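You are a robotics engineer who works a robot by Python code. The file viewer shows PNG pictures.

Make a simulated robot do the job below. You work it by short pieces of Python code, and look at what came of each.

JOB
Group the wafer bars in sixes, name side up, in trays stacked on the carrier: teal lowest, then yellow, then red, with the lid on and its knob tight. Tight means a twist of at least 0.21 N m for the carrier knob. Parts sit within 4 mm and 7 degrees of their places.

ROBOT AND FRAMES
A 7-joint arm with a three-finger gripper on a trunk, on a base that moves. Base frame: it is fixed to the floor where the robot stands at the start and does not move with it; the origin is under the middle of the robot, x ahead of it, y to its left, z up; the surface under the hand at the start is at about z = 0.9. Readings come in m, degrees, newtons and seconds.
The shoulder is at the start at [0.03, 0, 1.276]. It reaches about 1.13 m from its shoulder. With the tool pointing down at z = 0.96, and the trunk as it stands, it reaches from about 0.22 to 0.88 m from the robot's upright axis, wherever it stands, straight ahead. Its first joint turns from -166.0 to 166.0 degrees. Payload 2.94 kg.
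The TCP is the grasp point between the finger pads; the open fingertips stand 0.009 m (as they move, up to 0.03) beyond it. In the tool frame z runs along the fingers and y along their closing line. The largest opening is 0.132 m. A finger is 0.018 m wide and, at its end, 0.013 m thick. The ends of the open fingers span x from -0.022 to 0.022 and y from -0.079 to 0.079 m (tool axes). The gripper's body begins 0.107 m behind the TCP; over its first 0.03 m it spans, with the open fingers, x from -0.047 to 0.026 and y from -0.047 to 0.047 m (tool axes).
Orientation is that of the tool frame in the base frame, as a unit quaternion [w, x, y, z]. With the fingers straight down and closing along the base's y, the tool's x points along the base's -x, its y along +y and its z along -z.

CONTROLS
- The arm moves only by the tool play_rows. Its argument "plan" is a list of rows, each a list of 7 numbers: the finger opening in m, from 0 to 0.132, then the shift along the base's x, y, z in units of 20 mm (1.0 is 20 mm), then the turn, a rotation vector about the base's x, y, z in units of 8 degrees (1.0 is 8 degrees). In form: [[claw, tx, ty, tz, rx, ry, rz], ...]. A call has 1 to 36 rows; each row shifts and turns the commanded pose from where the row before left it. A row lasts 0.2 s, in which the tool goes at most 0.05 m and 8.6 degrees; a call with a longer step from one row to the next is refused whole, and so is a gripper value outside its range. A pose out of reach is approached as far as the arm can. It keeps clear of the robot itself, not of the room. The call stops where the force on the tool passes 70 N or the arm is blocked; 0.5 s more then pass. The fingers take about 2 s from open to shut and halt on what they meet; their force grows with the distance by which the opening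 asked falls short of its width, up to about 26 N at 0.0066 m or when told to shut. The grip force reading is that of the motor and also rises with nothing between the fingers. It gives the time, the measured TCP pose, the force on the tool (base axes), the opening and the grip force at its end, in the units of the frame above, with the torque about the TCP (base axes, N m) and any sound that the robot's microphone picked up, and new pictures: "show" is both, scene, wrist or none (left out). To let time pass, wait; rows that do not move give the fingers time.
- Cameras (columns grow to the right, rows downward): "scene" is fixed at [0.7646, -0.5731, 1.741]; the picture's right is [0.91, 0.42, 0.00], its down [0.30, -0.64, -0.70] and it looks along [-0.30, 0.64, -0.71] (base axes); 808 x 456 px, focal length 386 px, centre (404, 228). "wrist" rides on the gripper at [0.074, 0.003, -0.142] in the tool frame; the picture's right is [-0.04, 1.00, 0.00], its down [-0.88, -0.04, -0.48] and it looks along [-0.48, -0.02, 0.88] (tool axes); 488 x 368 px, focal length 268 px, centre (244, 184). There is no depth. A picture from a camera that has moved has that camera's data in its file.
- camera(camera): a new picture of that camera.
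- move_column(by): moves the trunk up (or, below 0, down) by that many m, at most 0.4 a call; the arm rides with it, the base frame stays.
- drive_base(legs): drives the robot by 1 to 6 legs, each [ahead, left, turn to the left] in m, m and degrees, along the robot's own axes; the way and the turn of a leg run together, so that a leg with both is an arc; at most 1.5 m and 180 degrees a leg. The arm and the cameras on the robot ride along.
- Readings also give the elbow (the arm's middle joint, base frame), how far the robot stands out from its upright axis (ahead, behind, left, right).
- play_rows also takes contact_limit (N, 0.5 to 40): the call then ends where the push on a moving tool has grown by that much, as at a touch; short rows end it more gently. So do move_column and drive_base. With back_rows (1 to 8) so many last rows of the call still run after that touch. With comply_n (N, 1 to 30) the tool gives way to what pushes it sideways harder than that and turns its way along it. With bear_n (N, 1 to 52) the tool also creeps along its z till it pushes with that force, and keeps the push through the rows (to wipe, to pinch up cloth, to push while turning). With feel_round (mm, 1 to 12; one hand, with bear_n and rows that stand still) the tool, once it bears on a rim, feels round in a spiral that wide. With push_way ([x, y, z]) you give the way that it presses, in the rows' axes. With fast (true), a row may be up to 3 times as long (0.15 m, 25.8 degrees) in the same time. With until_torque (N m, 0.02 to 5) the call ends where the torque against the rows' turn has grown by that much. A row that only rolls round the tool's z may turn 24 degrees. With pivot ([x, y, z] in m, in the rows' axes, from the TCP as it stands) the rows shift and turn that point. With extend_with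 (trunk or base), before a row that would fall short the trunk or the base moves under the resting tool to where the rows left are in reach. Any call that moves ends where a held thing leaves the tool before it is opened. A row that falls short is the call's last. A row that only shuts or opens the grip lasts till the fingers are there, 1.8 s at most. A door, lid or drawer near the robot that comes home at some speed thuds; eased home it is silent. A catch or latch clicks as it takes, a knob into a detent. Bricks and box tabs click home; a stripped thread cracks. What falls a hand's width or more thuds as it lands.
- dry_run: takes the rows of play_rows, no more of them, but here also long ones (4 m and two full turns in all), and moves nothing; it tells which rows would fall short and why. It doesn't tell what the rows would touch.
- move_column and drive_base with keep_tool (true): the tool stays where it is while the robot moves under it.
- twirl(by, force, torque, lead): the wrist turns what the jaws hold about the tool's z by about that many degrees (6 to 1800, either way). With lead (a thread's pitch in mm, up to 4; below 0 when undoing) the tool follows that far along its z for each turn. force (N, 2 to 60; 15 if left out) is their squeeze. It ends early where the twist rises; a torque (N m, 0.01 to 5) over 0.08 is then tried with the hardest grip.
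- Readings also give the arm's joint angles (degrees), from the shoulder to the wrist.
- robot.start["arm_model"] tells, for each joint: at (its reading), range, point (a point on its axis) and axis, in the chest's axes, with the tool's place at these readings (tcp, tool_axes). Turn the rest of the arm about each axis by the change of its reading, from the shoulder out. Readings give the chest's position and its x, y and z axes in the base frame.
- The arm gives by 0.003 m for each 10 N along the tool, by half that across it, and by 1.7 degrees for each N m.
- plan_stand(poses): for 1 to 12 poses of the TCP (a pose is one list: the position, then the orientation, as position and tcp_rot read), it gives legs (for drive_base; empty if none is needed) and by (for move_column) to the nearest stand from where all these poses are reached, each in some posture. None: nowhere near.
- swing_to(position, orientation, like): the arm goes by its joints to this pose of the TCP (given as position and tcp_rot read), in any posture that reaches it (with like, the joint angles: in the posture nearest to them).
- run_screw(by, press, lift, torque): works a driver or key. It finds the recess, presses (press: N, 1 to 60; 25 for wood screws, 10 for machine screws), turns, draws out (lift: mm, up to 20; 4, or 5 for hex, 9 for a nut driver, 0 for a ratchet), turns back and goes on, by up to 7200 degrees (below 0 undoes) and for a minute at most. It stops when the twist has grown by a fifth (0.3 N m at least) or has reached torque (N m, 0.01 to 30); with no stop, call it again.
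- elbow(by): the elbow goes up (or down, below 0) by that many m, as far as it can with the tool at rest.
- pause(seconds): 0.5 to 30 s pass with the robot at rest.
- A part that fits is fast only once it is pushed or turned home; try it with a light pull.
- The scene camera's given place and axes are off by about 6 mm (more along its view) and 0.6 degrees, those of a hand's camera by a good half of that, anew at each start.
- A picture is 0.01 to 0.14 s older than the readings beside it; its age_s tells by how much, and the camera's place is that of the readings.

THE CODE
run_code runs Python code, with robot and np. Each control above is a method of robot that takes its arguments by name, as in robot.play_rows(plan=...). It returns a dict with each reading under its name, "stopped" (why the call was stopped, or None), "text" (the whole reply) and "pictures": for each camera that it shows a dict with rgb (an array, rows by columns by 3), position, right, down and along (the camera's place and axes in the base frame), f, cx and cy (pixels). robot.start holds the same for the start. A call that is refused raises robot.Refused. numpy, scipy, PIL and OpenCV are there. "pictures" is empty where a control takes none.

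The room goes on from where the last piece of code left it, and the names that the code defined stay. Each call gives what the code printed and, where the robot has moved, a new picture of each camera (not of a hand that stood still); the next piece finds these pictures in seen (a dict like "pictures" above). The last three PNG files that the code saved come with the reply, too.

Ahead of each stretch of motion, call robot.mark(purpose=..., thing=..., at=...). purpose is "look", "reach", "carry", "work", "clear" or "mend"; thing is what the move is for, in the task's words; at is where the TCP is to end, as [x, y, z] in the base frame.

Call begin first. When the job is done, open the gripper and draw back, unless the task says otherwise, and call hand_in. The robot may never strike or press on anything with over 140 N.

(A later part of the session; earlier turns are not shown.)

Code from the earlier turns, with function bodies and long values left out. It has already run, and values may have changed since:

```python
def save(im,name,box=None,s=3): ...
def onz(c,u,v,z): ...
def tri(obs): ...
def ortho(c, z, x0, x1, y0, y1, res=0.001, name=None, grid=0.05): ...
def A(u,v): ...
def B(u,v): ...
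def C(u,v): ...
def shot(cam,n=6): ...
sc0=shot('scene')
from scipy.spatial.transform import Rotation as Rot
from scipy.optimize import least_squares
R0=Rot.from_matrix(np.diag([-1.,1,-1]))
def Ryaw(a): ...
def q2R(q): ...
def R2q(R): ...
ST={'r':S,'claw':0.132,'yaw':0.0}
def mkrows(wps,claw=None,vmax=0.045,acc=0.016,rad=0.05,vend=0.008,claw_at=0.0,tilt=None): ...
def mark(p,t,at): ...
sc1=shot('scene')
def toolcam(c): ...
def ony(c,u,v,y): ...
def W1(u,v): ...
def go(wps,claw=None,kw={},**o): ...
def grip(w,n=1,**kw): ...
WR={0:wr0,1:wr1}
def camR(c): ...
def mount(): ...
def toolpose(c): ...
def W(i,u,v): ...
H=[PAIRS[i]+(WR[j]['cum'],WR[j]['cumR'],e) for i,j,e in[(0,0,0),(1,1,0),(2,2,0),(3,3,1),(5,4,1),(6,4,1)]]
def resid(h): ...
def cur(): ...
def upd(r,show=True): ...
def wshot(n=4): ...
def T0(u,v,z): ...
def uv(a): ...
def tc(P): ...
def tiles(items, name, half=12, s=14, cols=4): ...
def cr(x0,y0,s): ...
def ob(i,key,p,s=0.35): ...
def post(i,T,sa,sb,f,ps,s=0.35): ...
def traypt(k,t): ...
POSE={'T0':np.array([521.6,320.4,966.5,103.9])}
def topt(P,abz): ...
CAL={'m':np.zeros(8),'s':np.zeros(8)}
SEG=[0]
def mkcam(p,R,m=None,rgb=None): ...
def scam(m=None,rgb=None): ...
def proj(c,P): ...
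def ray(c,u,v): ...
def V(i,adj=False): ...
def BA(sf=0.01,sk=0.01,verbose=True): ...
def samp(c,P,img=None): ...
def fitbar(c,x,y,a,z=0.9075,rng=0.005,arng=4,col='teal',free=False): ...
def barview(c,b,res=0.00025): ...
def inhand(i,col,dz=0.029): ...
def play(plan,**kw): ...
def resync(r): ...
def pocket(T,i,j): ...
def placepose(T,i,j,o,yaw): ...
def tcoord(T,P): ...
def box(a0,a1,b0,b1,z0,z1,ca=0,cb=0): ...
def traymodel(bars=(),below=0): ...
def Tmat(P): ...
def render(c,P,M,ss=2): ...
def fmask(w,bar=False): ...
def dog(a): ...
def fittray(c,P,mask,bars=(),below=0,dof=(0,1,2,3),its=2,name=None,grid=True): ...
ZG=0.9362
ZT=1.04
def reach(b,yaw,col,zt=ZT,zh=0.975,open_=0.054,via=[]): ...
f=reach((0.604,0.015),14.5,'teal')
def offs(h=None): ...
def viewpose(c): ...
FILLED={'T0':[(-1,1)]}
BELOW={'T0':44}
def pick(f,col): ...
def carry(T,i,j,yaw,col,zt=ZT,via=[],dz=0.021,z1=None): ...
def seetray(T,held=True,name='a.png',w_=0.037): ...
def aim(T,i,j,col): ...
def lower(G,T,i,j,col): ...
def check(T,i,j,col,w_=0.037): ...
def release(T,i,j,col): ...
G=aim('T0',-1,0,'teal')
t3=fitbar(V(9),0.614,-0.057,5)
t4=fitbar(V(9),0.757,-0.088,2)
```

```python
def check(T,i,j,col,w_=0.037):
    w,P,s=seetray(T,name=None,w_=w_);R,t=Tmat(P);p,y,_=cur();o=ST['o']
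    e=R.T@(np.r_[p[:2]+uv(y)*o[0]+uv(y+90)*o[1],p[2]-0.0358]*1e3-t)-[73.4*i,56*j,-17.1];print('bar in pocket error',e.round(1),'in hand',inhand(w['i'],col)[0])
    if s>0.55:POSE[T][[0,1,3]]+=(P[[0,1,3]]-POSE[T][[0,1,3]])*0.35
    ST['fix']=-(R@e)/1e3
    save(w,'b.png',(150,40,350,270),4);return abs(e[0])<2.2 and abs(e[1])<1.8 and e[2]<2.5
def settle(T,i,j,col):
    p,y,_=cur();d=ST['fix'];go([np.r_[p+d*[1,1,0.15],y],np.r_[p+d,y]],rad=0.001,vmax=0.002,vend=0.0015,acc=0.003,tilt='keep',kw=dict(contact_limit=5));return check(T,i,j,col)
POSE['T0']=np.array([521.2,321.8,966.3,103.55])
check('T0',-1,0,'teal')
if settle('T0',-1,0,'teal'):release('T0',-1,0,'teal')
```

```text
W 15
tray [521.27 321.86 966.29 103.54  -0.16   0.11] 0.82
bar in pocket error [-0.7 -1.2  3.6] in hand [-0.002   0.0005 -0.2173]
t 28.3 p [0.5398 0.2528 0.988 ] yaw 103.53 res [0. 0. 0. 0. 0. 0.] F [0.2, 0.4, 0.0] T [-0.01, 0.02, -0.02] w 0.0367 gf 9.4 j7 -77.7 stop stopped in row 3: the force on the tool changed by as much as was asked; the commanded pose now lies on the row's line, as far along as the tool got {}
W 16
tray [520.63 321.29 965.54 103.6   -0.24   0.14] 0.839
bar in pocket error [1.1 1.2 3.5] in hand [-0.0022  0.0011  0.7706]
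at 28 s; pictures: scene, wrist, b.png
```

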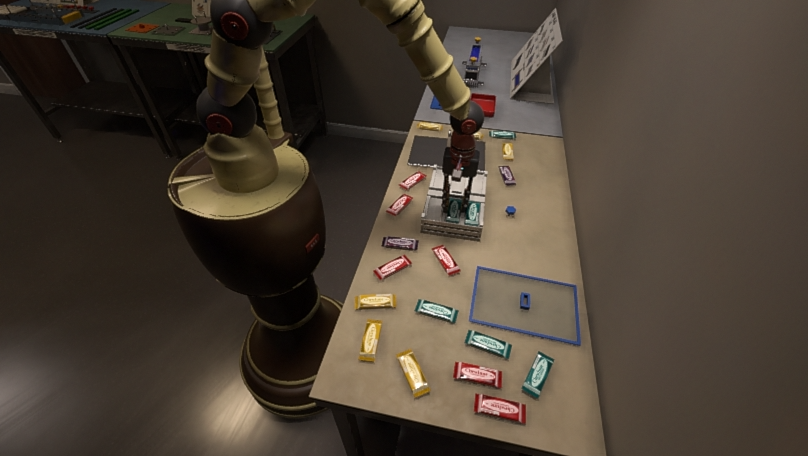

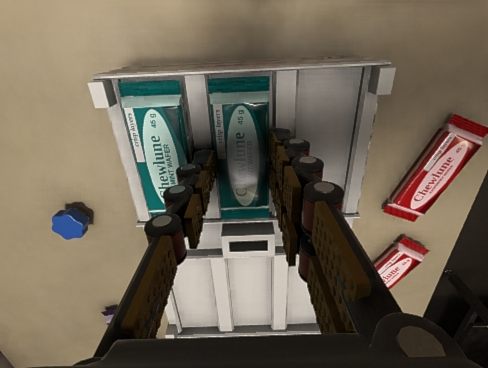

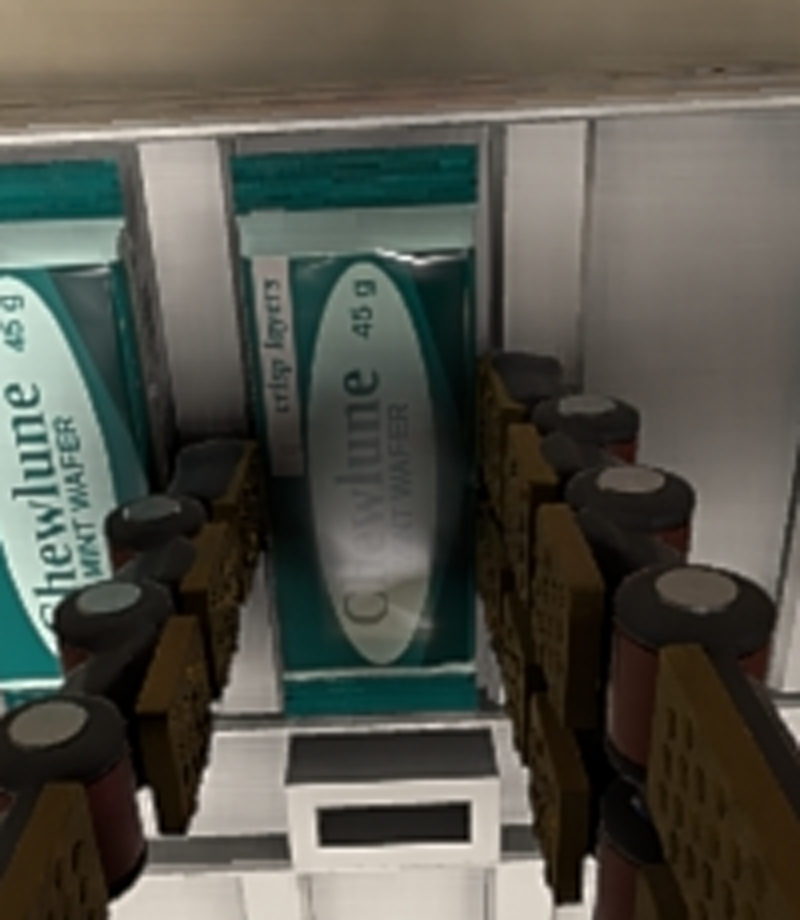

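```python
p,y,_=cur();d=ST['fix'];go([np.r_[p+d*[.5,.5,1],y]],vmax=0.002,vend=0.0015,acc=0.003,tilt='keep')
if check('T0',-1,0,'teal'):release('T0',-1,0,'teal')
```

```text
t 29.1 p [0.5397 0.2525 0.9867] yaw 103.55 res [ 0.2  0.2  1.5  0.  -0.   0. ] F [-0.2, -1.3, 8.0] T [-0.06, -0.01, 0.05] w 0.0367 gf 10.7 j7 -77.8 stop None {}
W 17
tray [521.32 322.03 964.24 103.59  -0.2    0.09] 0.827
bar in pocket error [0.3 0.2 3.6] in hand [-0.0021  0.0014  0.5265]
at 29 s; pictures: scene, wrist, b.png
```

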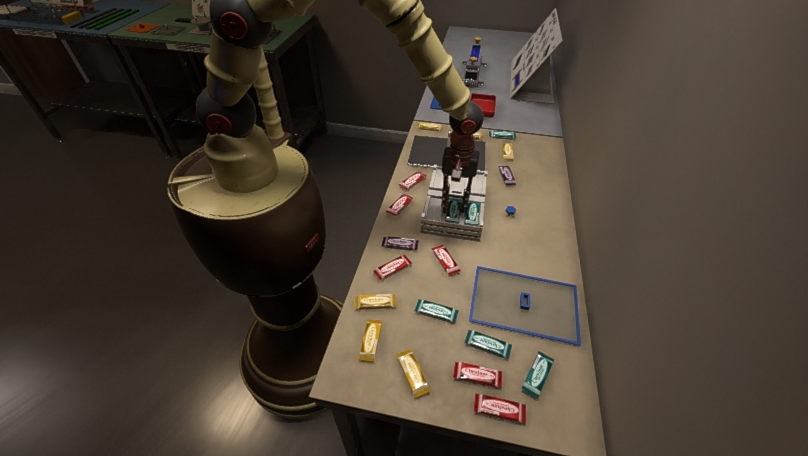

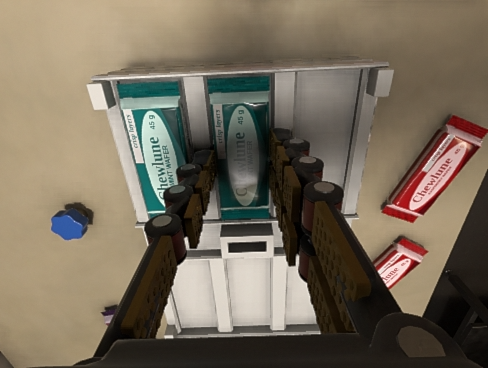

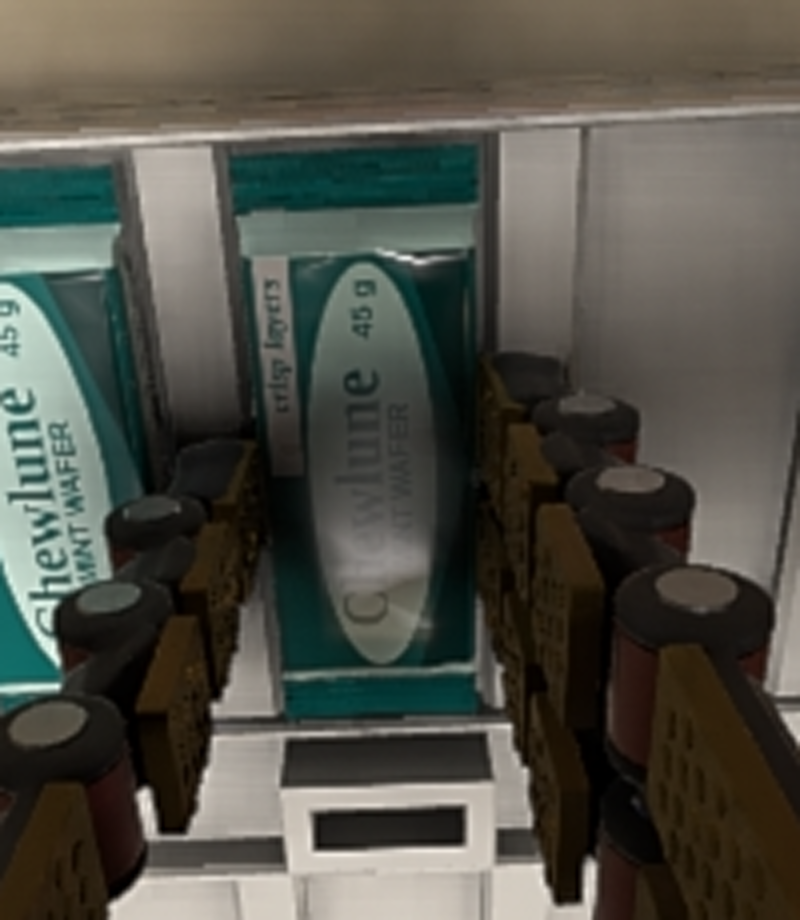

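```python
release('T0',-1,0,'teal')
for i in (1,2,3,4,5,6,7,8,9,10,11,14,17,18):
    p,R=viewpose(WR[i]);M=(R*R0.inv()).as_matrix();y=np.degrees(np.arctan2(M[1,0],M[0,0]))
    z=0.9075 if i in(1,2,3,9) else p[2]-0.03
    b=fitbar(V(i),p[0],p[1],y,z,free=True,rng=0.007);print(i,b,'dz',round(p[2]-b[3],4),WR[i]['r']['position'])
```

```text
t 30.4 p [0.5401 0.2526 0.9877] yaw 103.59 res [ 0.4  0.   1.2 -0.   0.1  0.1] F [-0.11, -0.41, 0.02] T [0.0, 0.0, -0.02] w 0.0439 gf 0.1 j7 -77.8 stop None {}
W 18
1 [ 0.7112  0.2408 67.336   0.9052  0.3684] dz 0.1144 [0.7136, 0.2416, 1.0187]
2 [ 0.7118  0.2415 67.8439  0.9056  0.3693] dz 0.0282 [0.7118, 0.2401, 0.9342]
3 [ 0.7114  0.242  67.7641  0.9078  0.3665] dz 0.0221 [0.7123, 0.238, 0.9296]
4 [ 0.7136  0.2417 67.7658  0.9074  0.378 ] dz 0.0292 [0.7151, 0.2386, 0.9355]
5 [  0.5907   0.2648 104.2816   0.9835   0.3553] dz 0.029 [0.593, 0.2615, 1.0131]
6 [  0.5922   0.2642 103.3609   0.9575   0.3618] dz 0.028 [0.5927, 0.262, 0.9856]
7 [  0.593    0.2633 103.1309   0.9576   0.3272] dz 0.0268 [0.5948, 0.2614, 0.9838]
8 [  0.5926   0.2632 103.8502   0.9575   0.3241] dz 0.0269 [0.5945, 0.262, 0.9844]
9 [ 0.6077  0.0161 14.515   0.9067  0.357 ] dz 0.0682 [0.6012, 0.014, 0.9744]
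10 [ 0.607   0.0165 14.6915  0.9067  0.3654] dz 0.0296 [0.6082, 0.0157, 0.9364]
11 [  0.5378   0.2506 103.2794   0.9771   0.3432] dz 0.0289 [0.5405, 0.2532, 1.0056]
14 [  0.5383   0.249  103.2359   0.9598   0.2713] dz 0.029 [0.5389, 0.2516, 0.9881]
17 [  0.539    0.2505 103.88     0.9569   0.3051] dz 0.0305 [0.5414, 0.2527, 0.9883]
18 [  0.5391   0.2505 104.4354   0.9574   0.302 ] dz 0.0303 [0.5401, 0.2524, 0.9886]
at 30 s; pictures: scene, wrist, b.png
```

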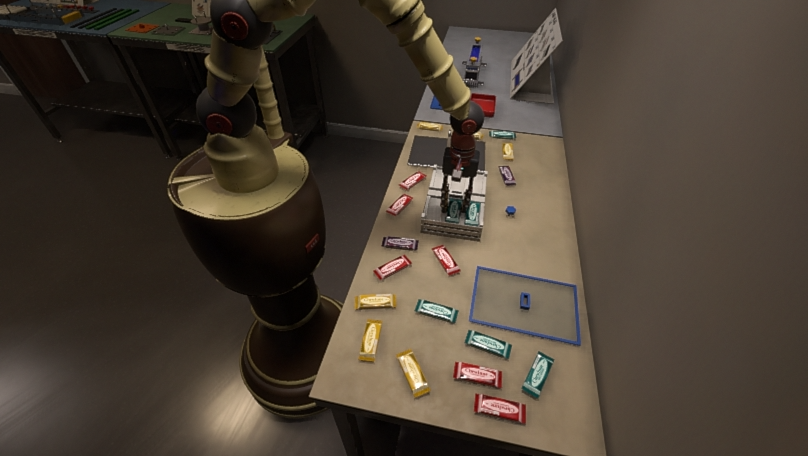

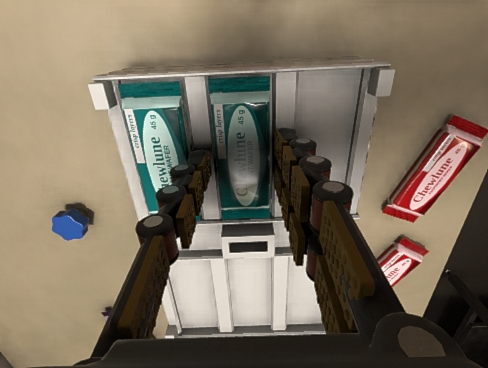

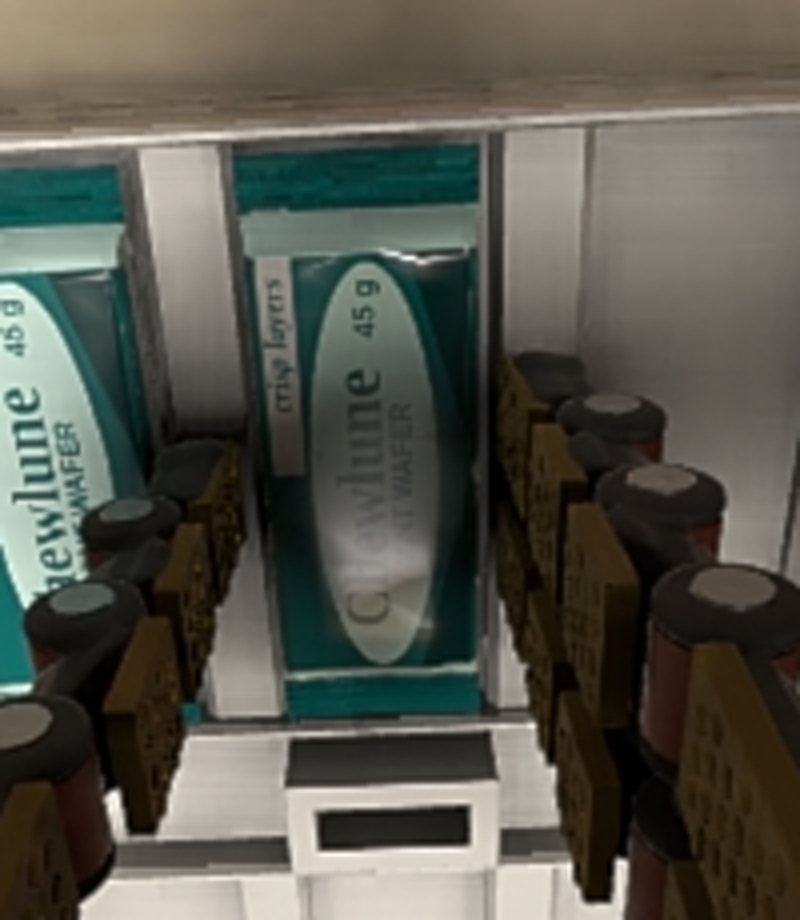

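```python
ZP=0.0366
def aim(T,i,j,col):
    w,P,s=seetray(T);o,im=inhand(w['i'],col);print('in hand',o)
    if np.all(np.abs(o-ST['o'])<[.0015,.001,1.5]):o=ST['o']
    else: print('MOVED IN HAND?');ST['s']=0
    if s>0.55:POSE[T][[0,1,3]]+=(P[[0,1,3]]-POSE[T][[0,1,3]])*(0.3 if np.linalg.norm(P[:2]-POSE[T][:2])<3 and abs(P[3]-POSE[T][3])<0.8 else 0.9)
    R,t=Tmat(P);Q=(R@[73.3*i,56*j,-17.1]+t)/1e3;Q=0.5*Q+0.5*pocket(T,i,j);a=P[3]+180*np.round((cur()[1]-P[3])/180);y=a-o[2]
    G=np.r_[Q[:2]-uv(y)*o[0]-uv(y+90)*o[1],Q[2]+ZP,y];print('delta',(G-np.r_[cur()[0],cur()[1]])*[1e3,1e3,1e3,1])
    return G
def check(T,i,j,col,w_=0.037):
    w,P,s=seetray(T,name=None,w_=w_);R,t=Tmat(P);p,y,_=cur();o=ST['o']
    e=R.T@(np.r_[p[:2]+uv(y)*o[0]+uv(y+90)*o[1],p[2]-ZP]*1e3-t)-[73.4*i,56*j,-17.1];print('bar in pocket error',e.round(1),'in hand',inhand(w['i'],col)[0])
    if s>0.55:POSE[T][[0,1,3]]+=(P[[0,1,3]]-POSE[T][[0,1,3]])*0.35
    ST['fix']=-(R@e)/1e3
    save(w,'b.png',(150,40,350,270),3);return abs(e[0])<2.0 and abs(e[1])<1.6 and e[2]<3.2
def release(T,i,j,col):
    mark('clear',col+' wafer bar',cur()[0]+[0,0,0.04]);grip(0.044);FILLED[T].append((i,j));w=wshot(2);save(w,'b.png',(150,40,350,270),3)
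def seetray(T,held=True,name=None,w_=0.037):
    w=wshot();P,s=fittray(V(w['i']),np.r_[POSE[T],0,0],fmask(w_,held),FILLED[T],BELOW[T],dof=range(6),name=name);print('tray',P.round(2),s);ST['s']=s
    return w,P,s
def onebar(b,yaw,col,T,i,j,pyaw,ro={},co={}):
    f=reach(b,yaw,col,**ro);ST['f']=f
    if f[4]<0.15:print('poor fit');return False
    if not pick(f,col):print('bad grip');return False
    G=carry(T,i,j,pyaw,col,**co);ST['G']=G
    if ST['s']<0.55:return False
    if not lower(G,T,i,j,col):return False
    release(T,i,j,col);return True
print(onebar((0.613,-0.057),6.9,'teal','T0',-1,-1,104))
```

```text
t 34.1 p [ 0.6129 -0.0585  0.9741] yaw 6.90 res [-0.1 -1.7 -1.4  0.   0.1 -0. ] F [0.8, 0.4, -0.3] T [0.01, -0.03, 0.01] w 0.0536 gf 0.1 j7 -13.0 stop None {}
W 19
bar [ 0.6137 -0.0559  7.0776  0.9075  0.287 ]
t 35.5 p [ 0.6142 -0.0573  0.9352] yaw 7.03 res [ 0.4 -0.8 -1.7 -0.   0.1 -0.1] F [-0.5, 0.6, 0.5] T [-0.01, 0.02, -0.02] w 0.0536 gf 0.1 j7 -12.8 stop None {}
t 37.1 p [ 0.614  -0.0577  0.9343] yaw 6.98 res [-0.2 -0.6 -1.7  0.  -0.  -0.1] F [-0.41, 0.27, 0.66] T [0.0, -0.02, 0.02] w 0.0367 gf 9.9 j7 -12.9 stop None {}
W 20
in hand [-0.0008  0.0011 -0.1932]
t 41.2 p [0.4845 0.2397 1.0066] yaw 103.79 res [-0.3  1.7  0.8 -0.2 -0.   0.1] F [0.7, -0.2, 0.1] T [-0.02, -0.02, 0.0] w 0.0367 gf 9.9 j7 -75.9 stop None {}
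W 21
tray [521.58 320.32 965.29 103.57  -0.08   0.03] 0.85
in hand [-0.0006  0.0012 -0.2615]
delta [  0.5232  -2.1582 -21.2216  -0.0288]
t 42.7 p [0.4848 0.2383 0.985 ] yaw 103.79 res [-0.4  1.2 -0.7 -0.2  0.   0.1] F [0.9, 0.4, -0.2] T [0.01, 0.01, 0.01] w 0.0367 gf 10.2 j7 -76.1 stop None {}
W 22
tray [521.69 321.98 966.54 103.62  -0.05   0.06] 0.822
bar in pocket error [-0.  -0.7 -1.1] in hand [-0.0009  0.0012 -0.2202]
t 43.5 p [0.4846 0.2389 0.9849] yaw 103.81 res [-0.2  0.8 -0.4 -0.2  0.   0.1] F [0.25, -0.33, -0.4] T [-0.02, -0.05, -0.03] w 0.0433 gf 0.1 j7 -76.2 stop None {}
W 23
True
at 44 s; pictures: scene, wrist, a.png, b.png
```

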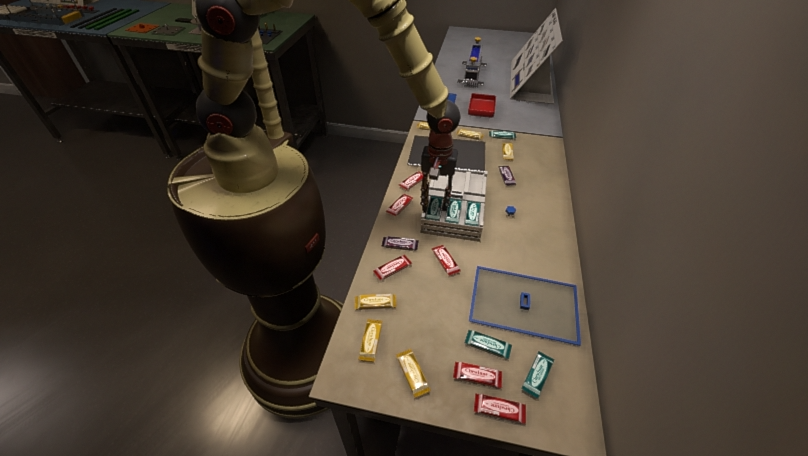

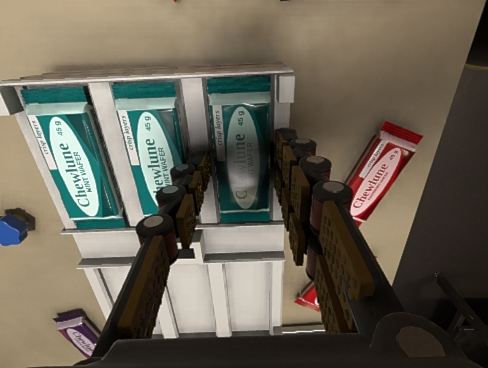

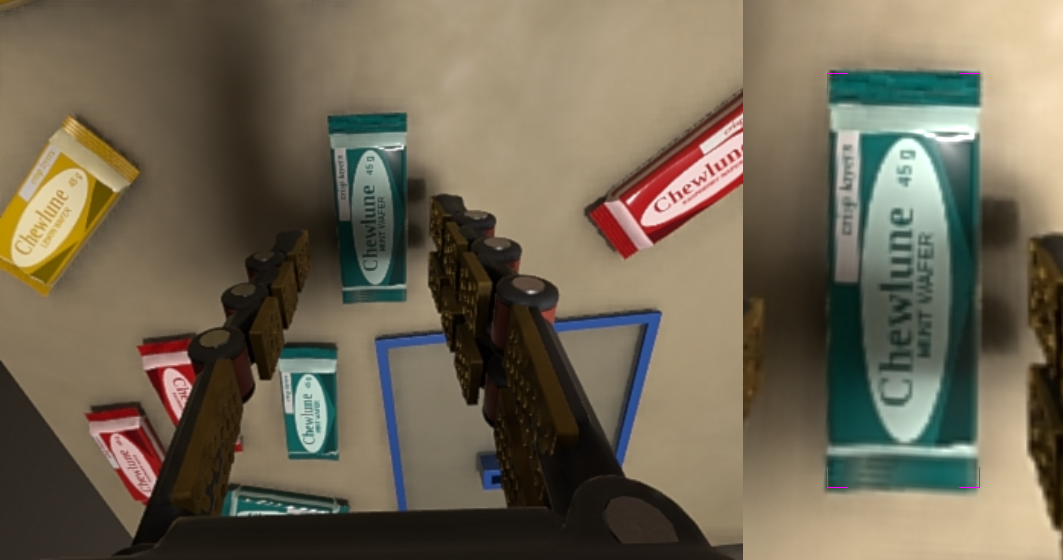

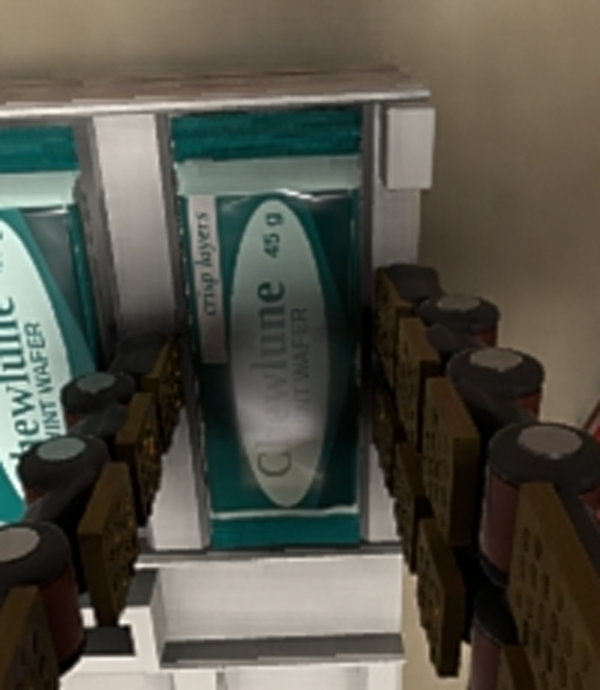

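```python
t4=fitbar(V(19),0.757,-0.088,2);print(t4)
f=reach(t4,t4[2],'teal')
if f[4]>0.15 and pick(f,'teal'):
    keep=POSE['T0'].copy();G=carry('T0',1,1,-76,'teal');print(keep);save(WR[len(WR)-1],'b.png')
```

```text
[ 0.7533 -0.0863  1.3425  0.9075  0.2146]
t 48.0 p [ 0.7536 -0.0858  0.9748] yaw 1.30 res [ 0.5  0.7 -0.6  0.1 -0.1 -0.2] F [1.2, 0.5, 0.3] T [0.0, -0.02, 0.03] w 0.0535 gf 0.1 j7 -7.9 stop None {}
W 24
bar [ 0.7538 -0.0884  3.2313  0.9075  0.2691]
t 49.4 p [ 0.7545 -0.0892  0.936 ] yaw 3.24 res [ 0.9  0.1 -0.5  0.2 -0.1  0.1] F [-0.2, -0.8, -1.2] T [0.0, 0.05, -0.03] w 0.0535 gf 0.1 j7 -10.9 stop None {}
t 50.6 p [ 0.7545 -0.0891  0.9361] yaw 3.25 res [0.1 0.  0.2 0.1 0.1 0. ] F [-0.01, -0.11, 0.14] T [-0.02, -0.01, 0.01] w 0.037 gf 9.8 j7 -10.8 stop None {}
W 25
in hand [-0.0004  0.0011 -0.0671]
t 55.2 p [0.5566 0.4049 1.0058] yaw -76.34 res [-1.5 -0.7 -0.8  0.1 -0.2  0. ] F [0.5, -0.3, -1.1] T [0.0, -0.01, 0.01] w 0.037 gf 9.3 j7 114.0 stop None {}
W 26
tray [524.36 322.33 966.11 103.71  -0.23   0.19] 0.746
in hand [-0.0004  0.0014  0.1341]
delta [  3.6295   1.2073 -20.3644   0.1179]
[521.4126 321.5616 966.3    103.5885]
at 55 s; pictures: scene, wrist, a.png, b.png
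```

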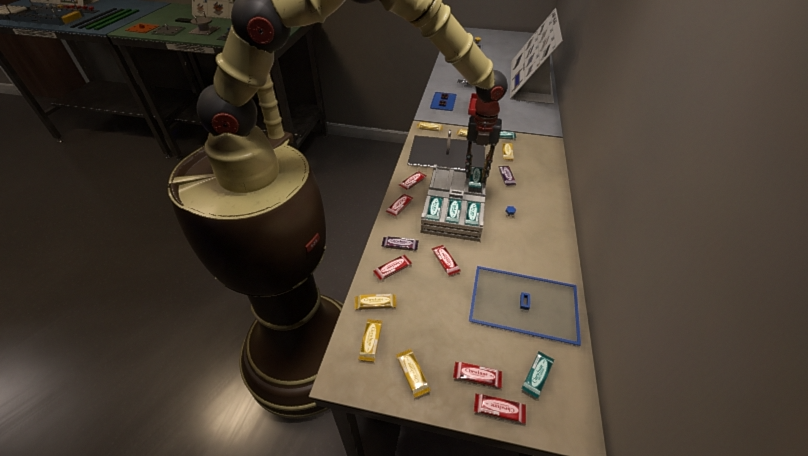

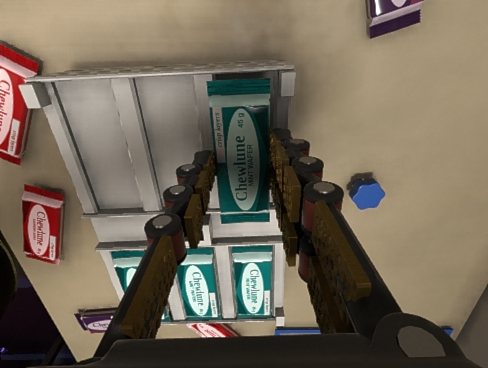

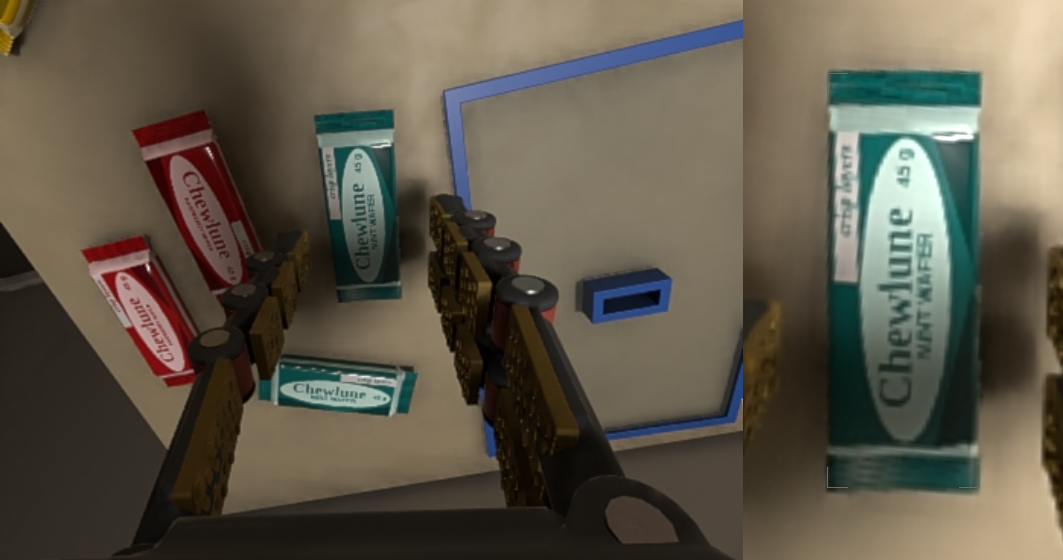

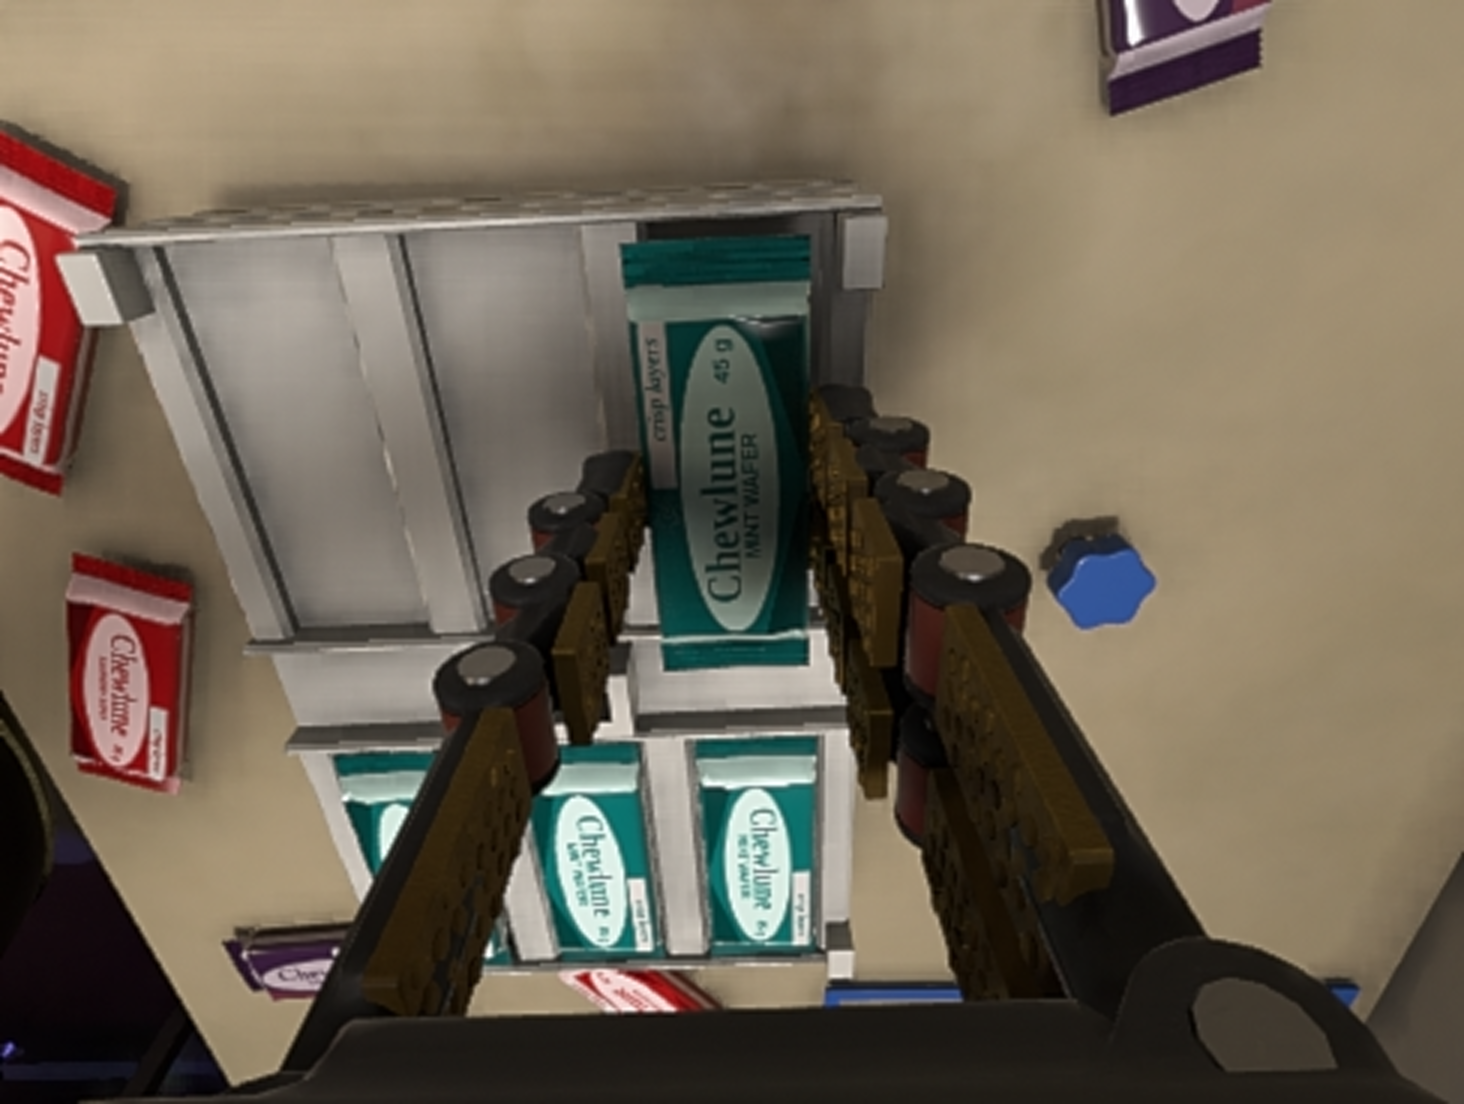

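```python
CAL['m'][1]-=1.3;POSE['T0']=np.array([522.7,321.9,966.3,103.6]);ST['o'][1]-=0.0012
def pick(f,col):
    G=np.r_[f[:2],ZG,f[2]];p,y,_=cur()
    go([G+[0,0,(p[2]-ZG)*0.55,0],G],rad=0.01,vmax=0.015,acc=0.008,vend=0.003)
    r=grip(0.034);w=wshot();o,im=inhand(w['i'],col);print('in hand',o);ST['o']=o
    return 0.035<r['grip_width']<0.039
G=aim('T0',1,1,'teal')
if ST['s']>0.55 and lower(G,'T0',1,1,'teal'):release('T0',1,1,'teal')
t5=fitbar(V(24),0.872,-0.11,82,rng=0.008);print(t5)
```

```text
W 27
tray [523.15 322.14 966.3  103.7   -0.07   0.11] 0.741
in hand [-0.0004 -0.0001 -0.1398]
delta [  3.6392   1.2531 -20.1341   0.106 ]
t 56.7 p [0.5606 0.4062 0.9855] yaw -76.25 res [ 0.4  0.1 -0.5  0.1 -0.2 -0.1] F [-0.1, 0.6, -0.8] T [-0.04, 0.01, 0.02] w 0.037 gf 9.2 j7 113.8 stop None {}
W 28
tray [521.84 322.37 965.02 103.75   0.01  -0.02] 0.803
bar in pocket error [-0.8  1.4  1. ] in hand [-0.0004 -0.0003 -0.3401]
t 57.5 p [0.5609 0.4061 0.9856] yaw -76.25 res [ 0.5 -0.2  0.3  0.1 -0.1 -0. ] F [-0.09, 0.01, -0.12] T [0.0, 0.0, -0.02] w 0.0437 gf 0.0 j7 113.8 stop None {}
W 29
[ 0.8731 -0.111  81.0211  0.9075  0.2134]
at 58 s; pictures: scene, wrist, b.png
```

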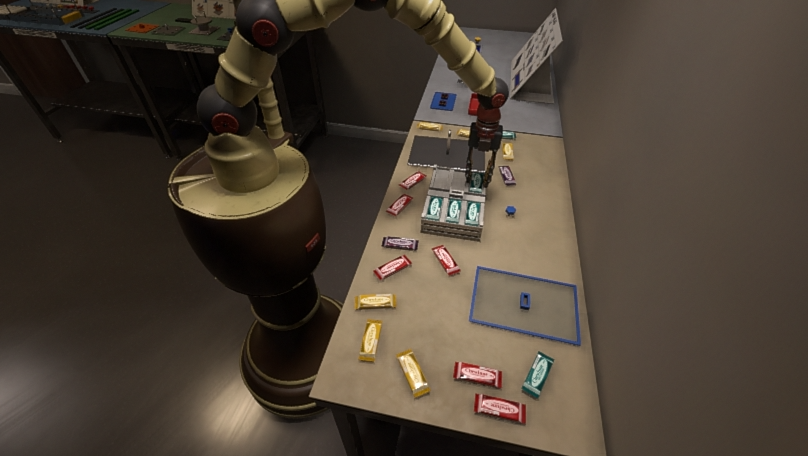

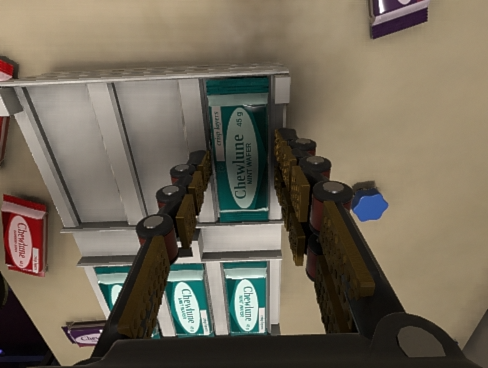

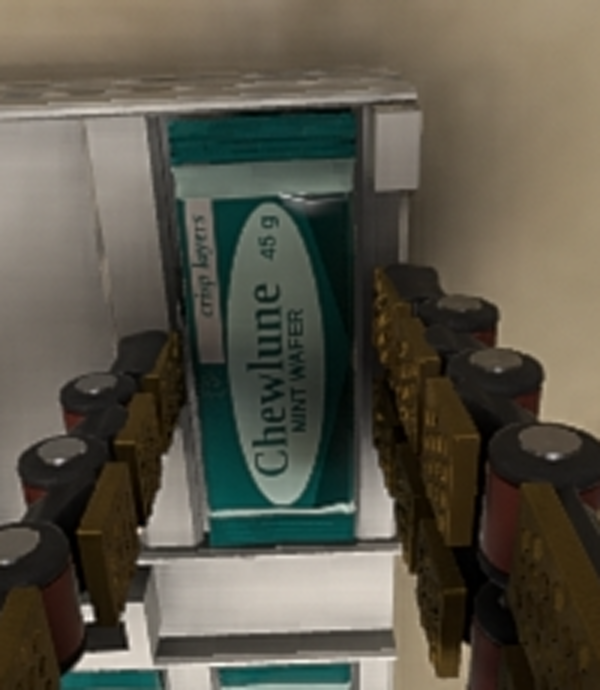

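```python
rows,_=mkrows([(0.56,0.406,1.04,-76),(0.875,-0.111,1.04,-99),(0.877,-0.111,0.935,-99)]);d=robot.dry_run(plan=rows)['text'];print(d)
if 'every row' in d:print(onebar(t5,-99,'teal','T0',1,0,-76))
```

```text
every row is in reach
t 61.6 p [ 0.8738 -0.1121  0.9746] yaw -99.01 res [ 1.1 -1.7 -0.9 -0.2  0.1 -0.1] F [0.0, -0.2, -0.2] T [0.03, -0.01, 0.0] w 0.0538 gf 0.0 j7 91.4 stop None {}
W 30
bar [  0.8737  -0.1094 -98.7113   0.9075   0.2769]
t 62.8 p [ 0.8737 -0.1094  0.9358] yaw -98.69 res [ 0.  -0.1 -1.   0.1 -0.3  0.1] F [-0.8, 1.3, 0.3] T [0.0, -0.01, 0.01] w 0.0538 gf 0.0 j7 91.0 stop None {}
t 63.9 p [ 0.8737 -0.1094  0.9356] yaw -98.66 res [ 0.   0.  -0.4  0.1 -0.1  0.1] F [0.07, -0.08, 0.04] T [0.0, -0.03, -0.02] w 0.037 gf 9.7 j7 91.0 stop None {}
W 31
in hand [0.0018 0.0001 0.0249]
t 68.5 p [0.5038 0.3952 1.0066] yaw -76.35 res [-1.2  0.2  0.8  0.2  0.1  0. ] F [-0.2, 0.5, -1.1] T [-0.03, -0.01, 0.01] w 0.037 gf 9.7 j7 115.8 stop None {}
W 32
tray [523.84 321.57 964.96 103.67  -0.22  -0.21] 0.75
in hand [0.0017 0.0003 0.1367]
delta [  1.7055  -0.5474 -21.5934  -0.0074]
t 70.2 p [0.5055 0.3946 0.9854] yaw -76.35 res [-0.1  0.   1.   0.2  0.1  0. ] F [0.1, -0.1, -0.9] T [-0.02, 0.02, 0.0] w 0.037 gf 9.7 j7 115.6 stop None {}
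W 33
tray [521.87 320.97 965.97 103.66  -0.27  -0.46] 0.813
bar in pocket error [0.4 1.5 0.4] in hand [ 0.0019 -0.0004 -0.4132]
t 70.9 p [0.5054 0.3947 0.9856] yaw -76.35 res [-0.1  0.1  0.5  0.1  0.1  0. ] F [0.1, -0.23, 0.02] T [0.04, 0.01, -0.01] w 0.0437 gf 0.1 j7 115.6 stop None {}
W 34
True
at 71 s; pictures: scene, wrist, a.png, b.png
```

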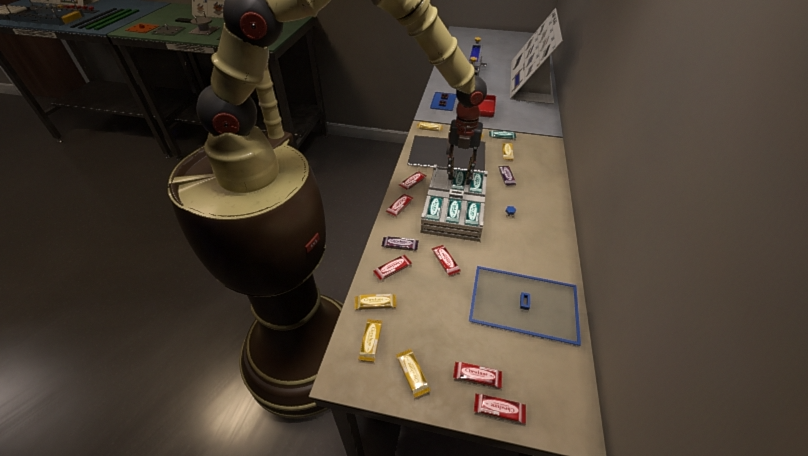

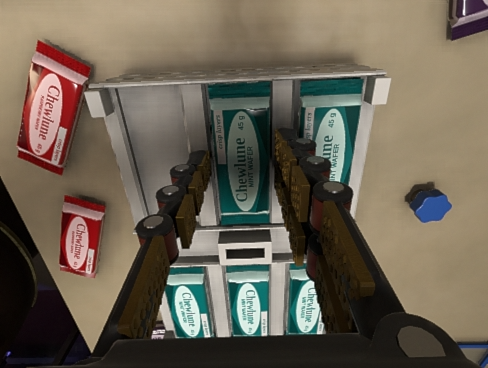

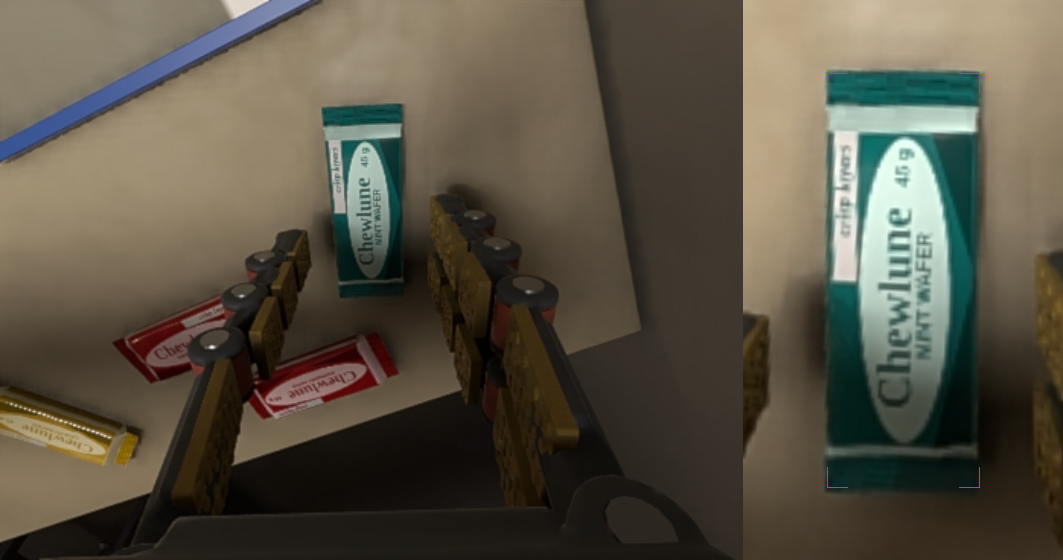

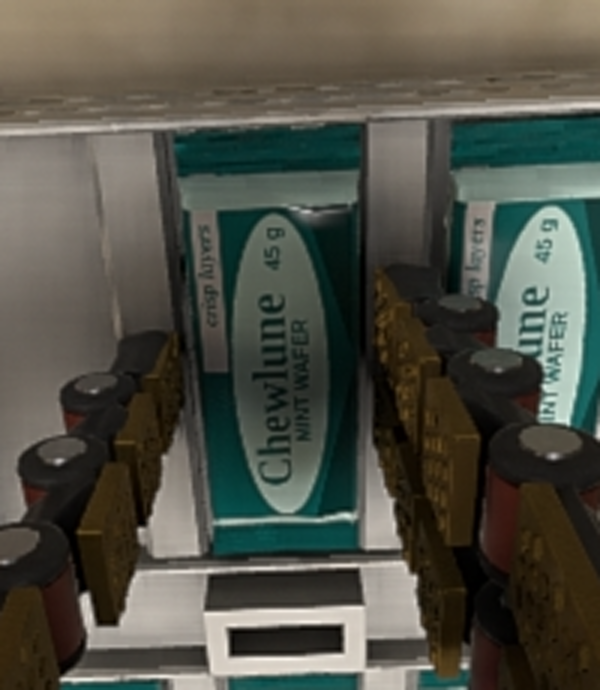

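```python
print(WR[31]['r']['joint angles'])
c0=scam(np.zeros(8),sc0['rgb'])
known=[((0.713,0.248,66),(0.7125,0.2408)),((0.603,0.02,14),(0.608,0.015)),((0.611,-0.053,6),(0.6137,-0.0572)),((0.754,-0.086,3),(0.754,-0.0895)),((0.876,-0.11,81),(0.8735,-0.1105))]
UV=[];XX=[]
for g,t in known:
    b=fitbar(c0,*g,rng=0.006);print(b);UV.append(proj(c0,np.r_[b[:2],.9075]));XX.append(np.r_[t,.9075])
for k,p in[((-1,-1),(146,600)),((1,-1),(277,62)),((1,1),(833,135)),((-1,1),(786,700))]:
    UV.append(cr(410,160,11)(*p));XX.append(topt(POSE['T0'],(k[0]*119.7,k[1]*83.6,0)))
UV.append(cr(410,160,11)(513,358));XX.append(topt(POSE['T0'],(0,0,0)))
UV.append(cr(410,160,11)(1110,545));XX.append([0.690,0.368,0.9228])
UV=np.array(UV);XX=np.array(XX)
so=least_squares(lambda m:np.r_[(proj(scam(np.r_[m,0,0]),XX)-UV).ravel()/0.5,m/[7,7,7,.6,.6,.6]],np.zeros(6));print(so.x,so.fun.round(1));CAL['s']=np.r_[so.x,0,0]
SC=scam(rgb=sc1['rgb']);SC0=scam(rgb=sc0['rgb'])
ortho(SC,0.9075,0.15,0.8,0.4,0.95,0.0006,'a.png',0.05)
for n,g,col in[('t6',(0.548,0.80,20),'teal'),('y4',(0.6,0.70,103),'yellow'),('y5',(0.43,0.75,0),'yellow'),('y6',(0.265,0.74,12),'yellow')]:print(n,fitbar(SC,*g,col=col,rng=0.012,arng=8))
for p in[(310,397),(362,255),(414,122)]:P=onz(SC,*p,0.9);print(P,P[:2]@uv(12.8))
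for p in[(0,203),(597,0)]:P=onz(V(0),p[0]/3,p[1]/3,0.9);print(P,P[:2]@uv(12.8))
f_=cr(400,112,11)
print([onz(SC,*f_(*p),0.908) for p in[(162,258),(938,328),(85,565),(522,468)]],onz(V(0),1222/3,412/3,0.908))
for z in (0.908,0.99,1.0,1.02):print(z,(proj(SC,[0.395,0.592,z])-(400,112))*11)
```

```text
[7.5, 74.9, 6.0, 31.1, 0.1, 67.3, 91.0]
[ 0.7129  0.2465 67.6734  0.9075  0.1103]
[ 0.6055  0.0174 13.738   0.9075  0.1779]
[ 0.6121 -0.0565  5.8431  0.9075  0.1893]
[ 0.7548 -0.0886  2.9675  0.9075  0.2199]
[ 0.8754 -0.1108 81.5315  0.9075  0.2296]
[-5.3059  7.4224 -7.3324 -0.3441  0.1278 -0.2672] [-0.1 -0.   1.  -0.   0.5 -0.6 -0.4  0.  -0.5 -0.1 -0.8  0.9 -0.5  0.6
  0.7  0.1 -0.  -0.4 -0.6 -0.3  0.8  0.1 -0.8  1.1 -1.  -0.6  0.2 -0.4]
t6 [ 0.5492  0.7979 16.4118  0.9075  0.0736]
y4 [  0.5971   0.6883 102.4932   0.9075   0.1118]
y5 [0.4337 0.7431 7.1118 0.9075 0.0776]
y6 [ 0.2703  0.7263 13.4181  0.9075  0.0836]
[ 0.449  -0.3633  0.9   ] 0.3574042945409093
[0.3539 0.0263 0.9   ] 0.35097083334198886
[0.1921 0.7452 0.9   ] 0.35245737102854124
[ 0.4004 -0.1836  0.9   ] 0.3497378651915727
[0.3206 0.1665 0.9   ] 0.34956750204608267
[array([0.2413, 0.6422, 0.908 ]), array([0.5032, 0.7186, 0.908 ]), array([0.2932, 0.4649, 0.908 ]), array([0.4022, 0.5772, 0.908 ])] [0.5552 0.5358 0.908 ]
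0.908 [517.6205 439.6373]
0.99 [539.0697 226.4881]
1.0 [541.8115 199.2427]
1.02 [547.3819 143.8874]
at 71 s; pictures: a.png
```

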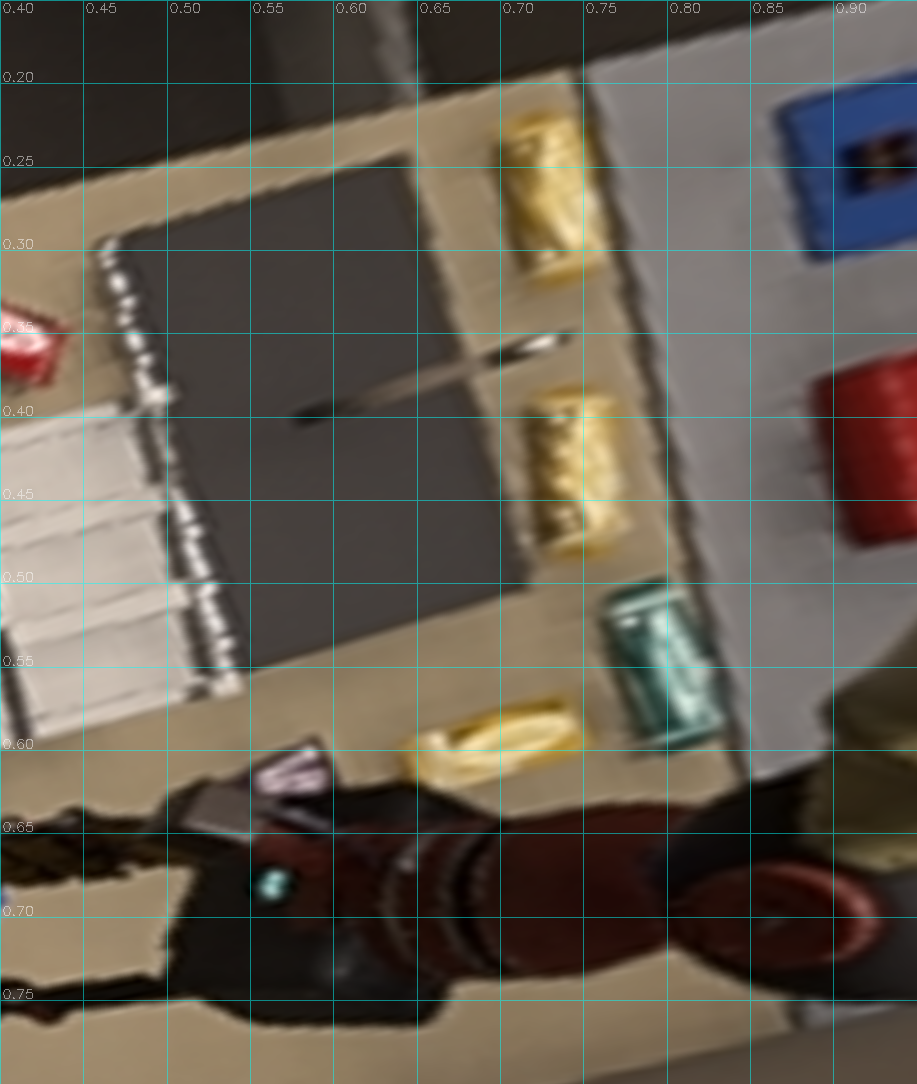

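```python
t6=np.array([0.549,0.795,17.])
mark('reach','teal wafer bar',[0.549,0.795,ZG])
p,y,_=cur();go([np.r_[p[:2],1.09,y],(0.508,0.56,1.09,-65)],claw=0.054,claw_at=0.2)
r=robot.drive_base(legs=[[0.022,0.12,0]]);print(r['text']);resync(r);upd(r)
w=wshot();save(w,'a.png')
```

```text
t 73.3 p [0.5075 0.5602 1.0896] yaw -65.01 res [-0.7  0.3 -1.   0.1 -0.  -0. ] F [0.2, 0.3, 0.5] T [0.0, 0.0, -0.01] w 0.0537 gf 0.0 j7 114.7 stop None {}
time: 75.2
position: [0.5303, 0.6792, 1.0882]
tcp_rot: [0.001, 0.539, 0.842, 0.001]
ft_force: [0.3, 0.2, -0.4]
torque: [0.05, -0.01, 0.01]
grip_width: 0.0537
grip_force: 0.0
joint angles: [-49.6, 39.0, 17.3, 64.4, 0.0, 58.7, 114.7]
elbow: [0.2781, 0.3849, 1.5378]
trunk travel left (down, up): [-0.339, 0.201]
robot x, y, heading: [0.0203, 0.1215, -0.0]
stands out: [0.57, 0.285, 0.652, 0.27]
chest position: [0.0272, 0.1269, 1.2752]
chest axes: [[1.0, -0.0015, -0.0043], [0.0015, 1.0, -0.0054], [0.0043, 0.0054, 1.0]]
t 75.2 p [0.5307 0.6791 1.0893] yaw -65.31 res [0. 0. 0. 0. 0. 0.] F [0.3, 0.2, -0.4] T [0.05, -0.01, 0.01] w 0.0537 gf 0.0 j7 114.7 stop None {}
W 35
at 75 s; pictures: scene, wrist, a.png
```

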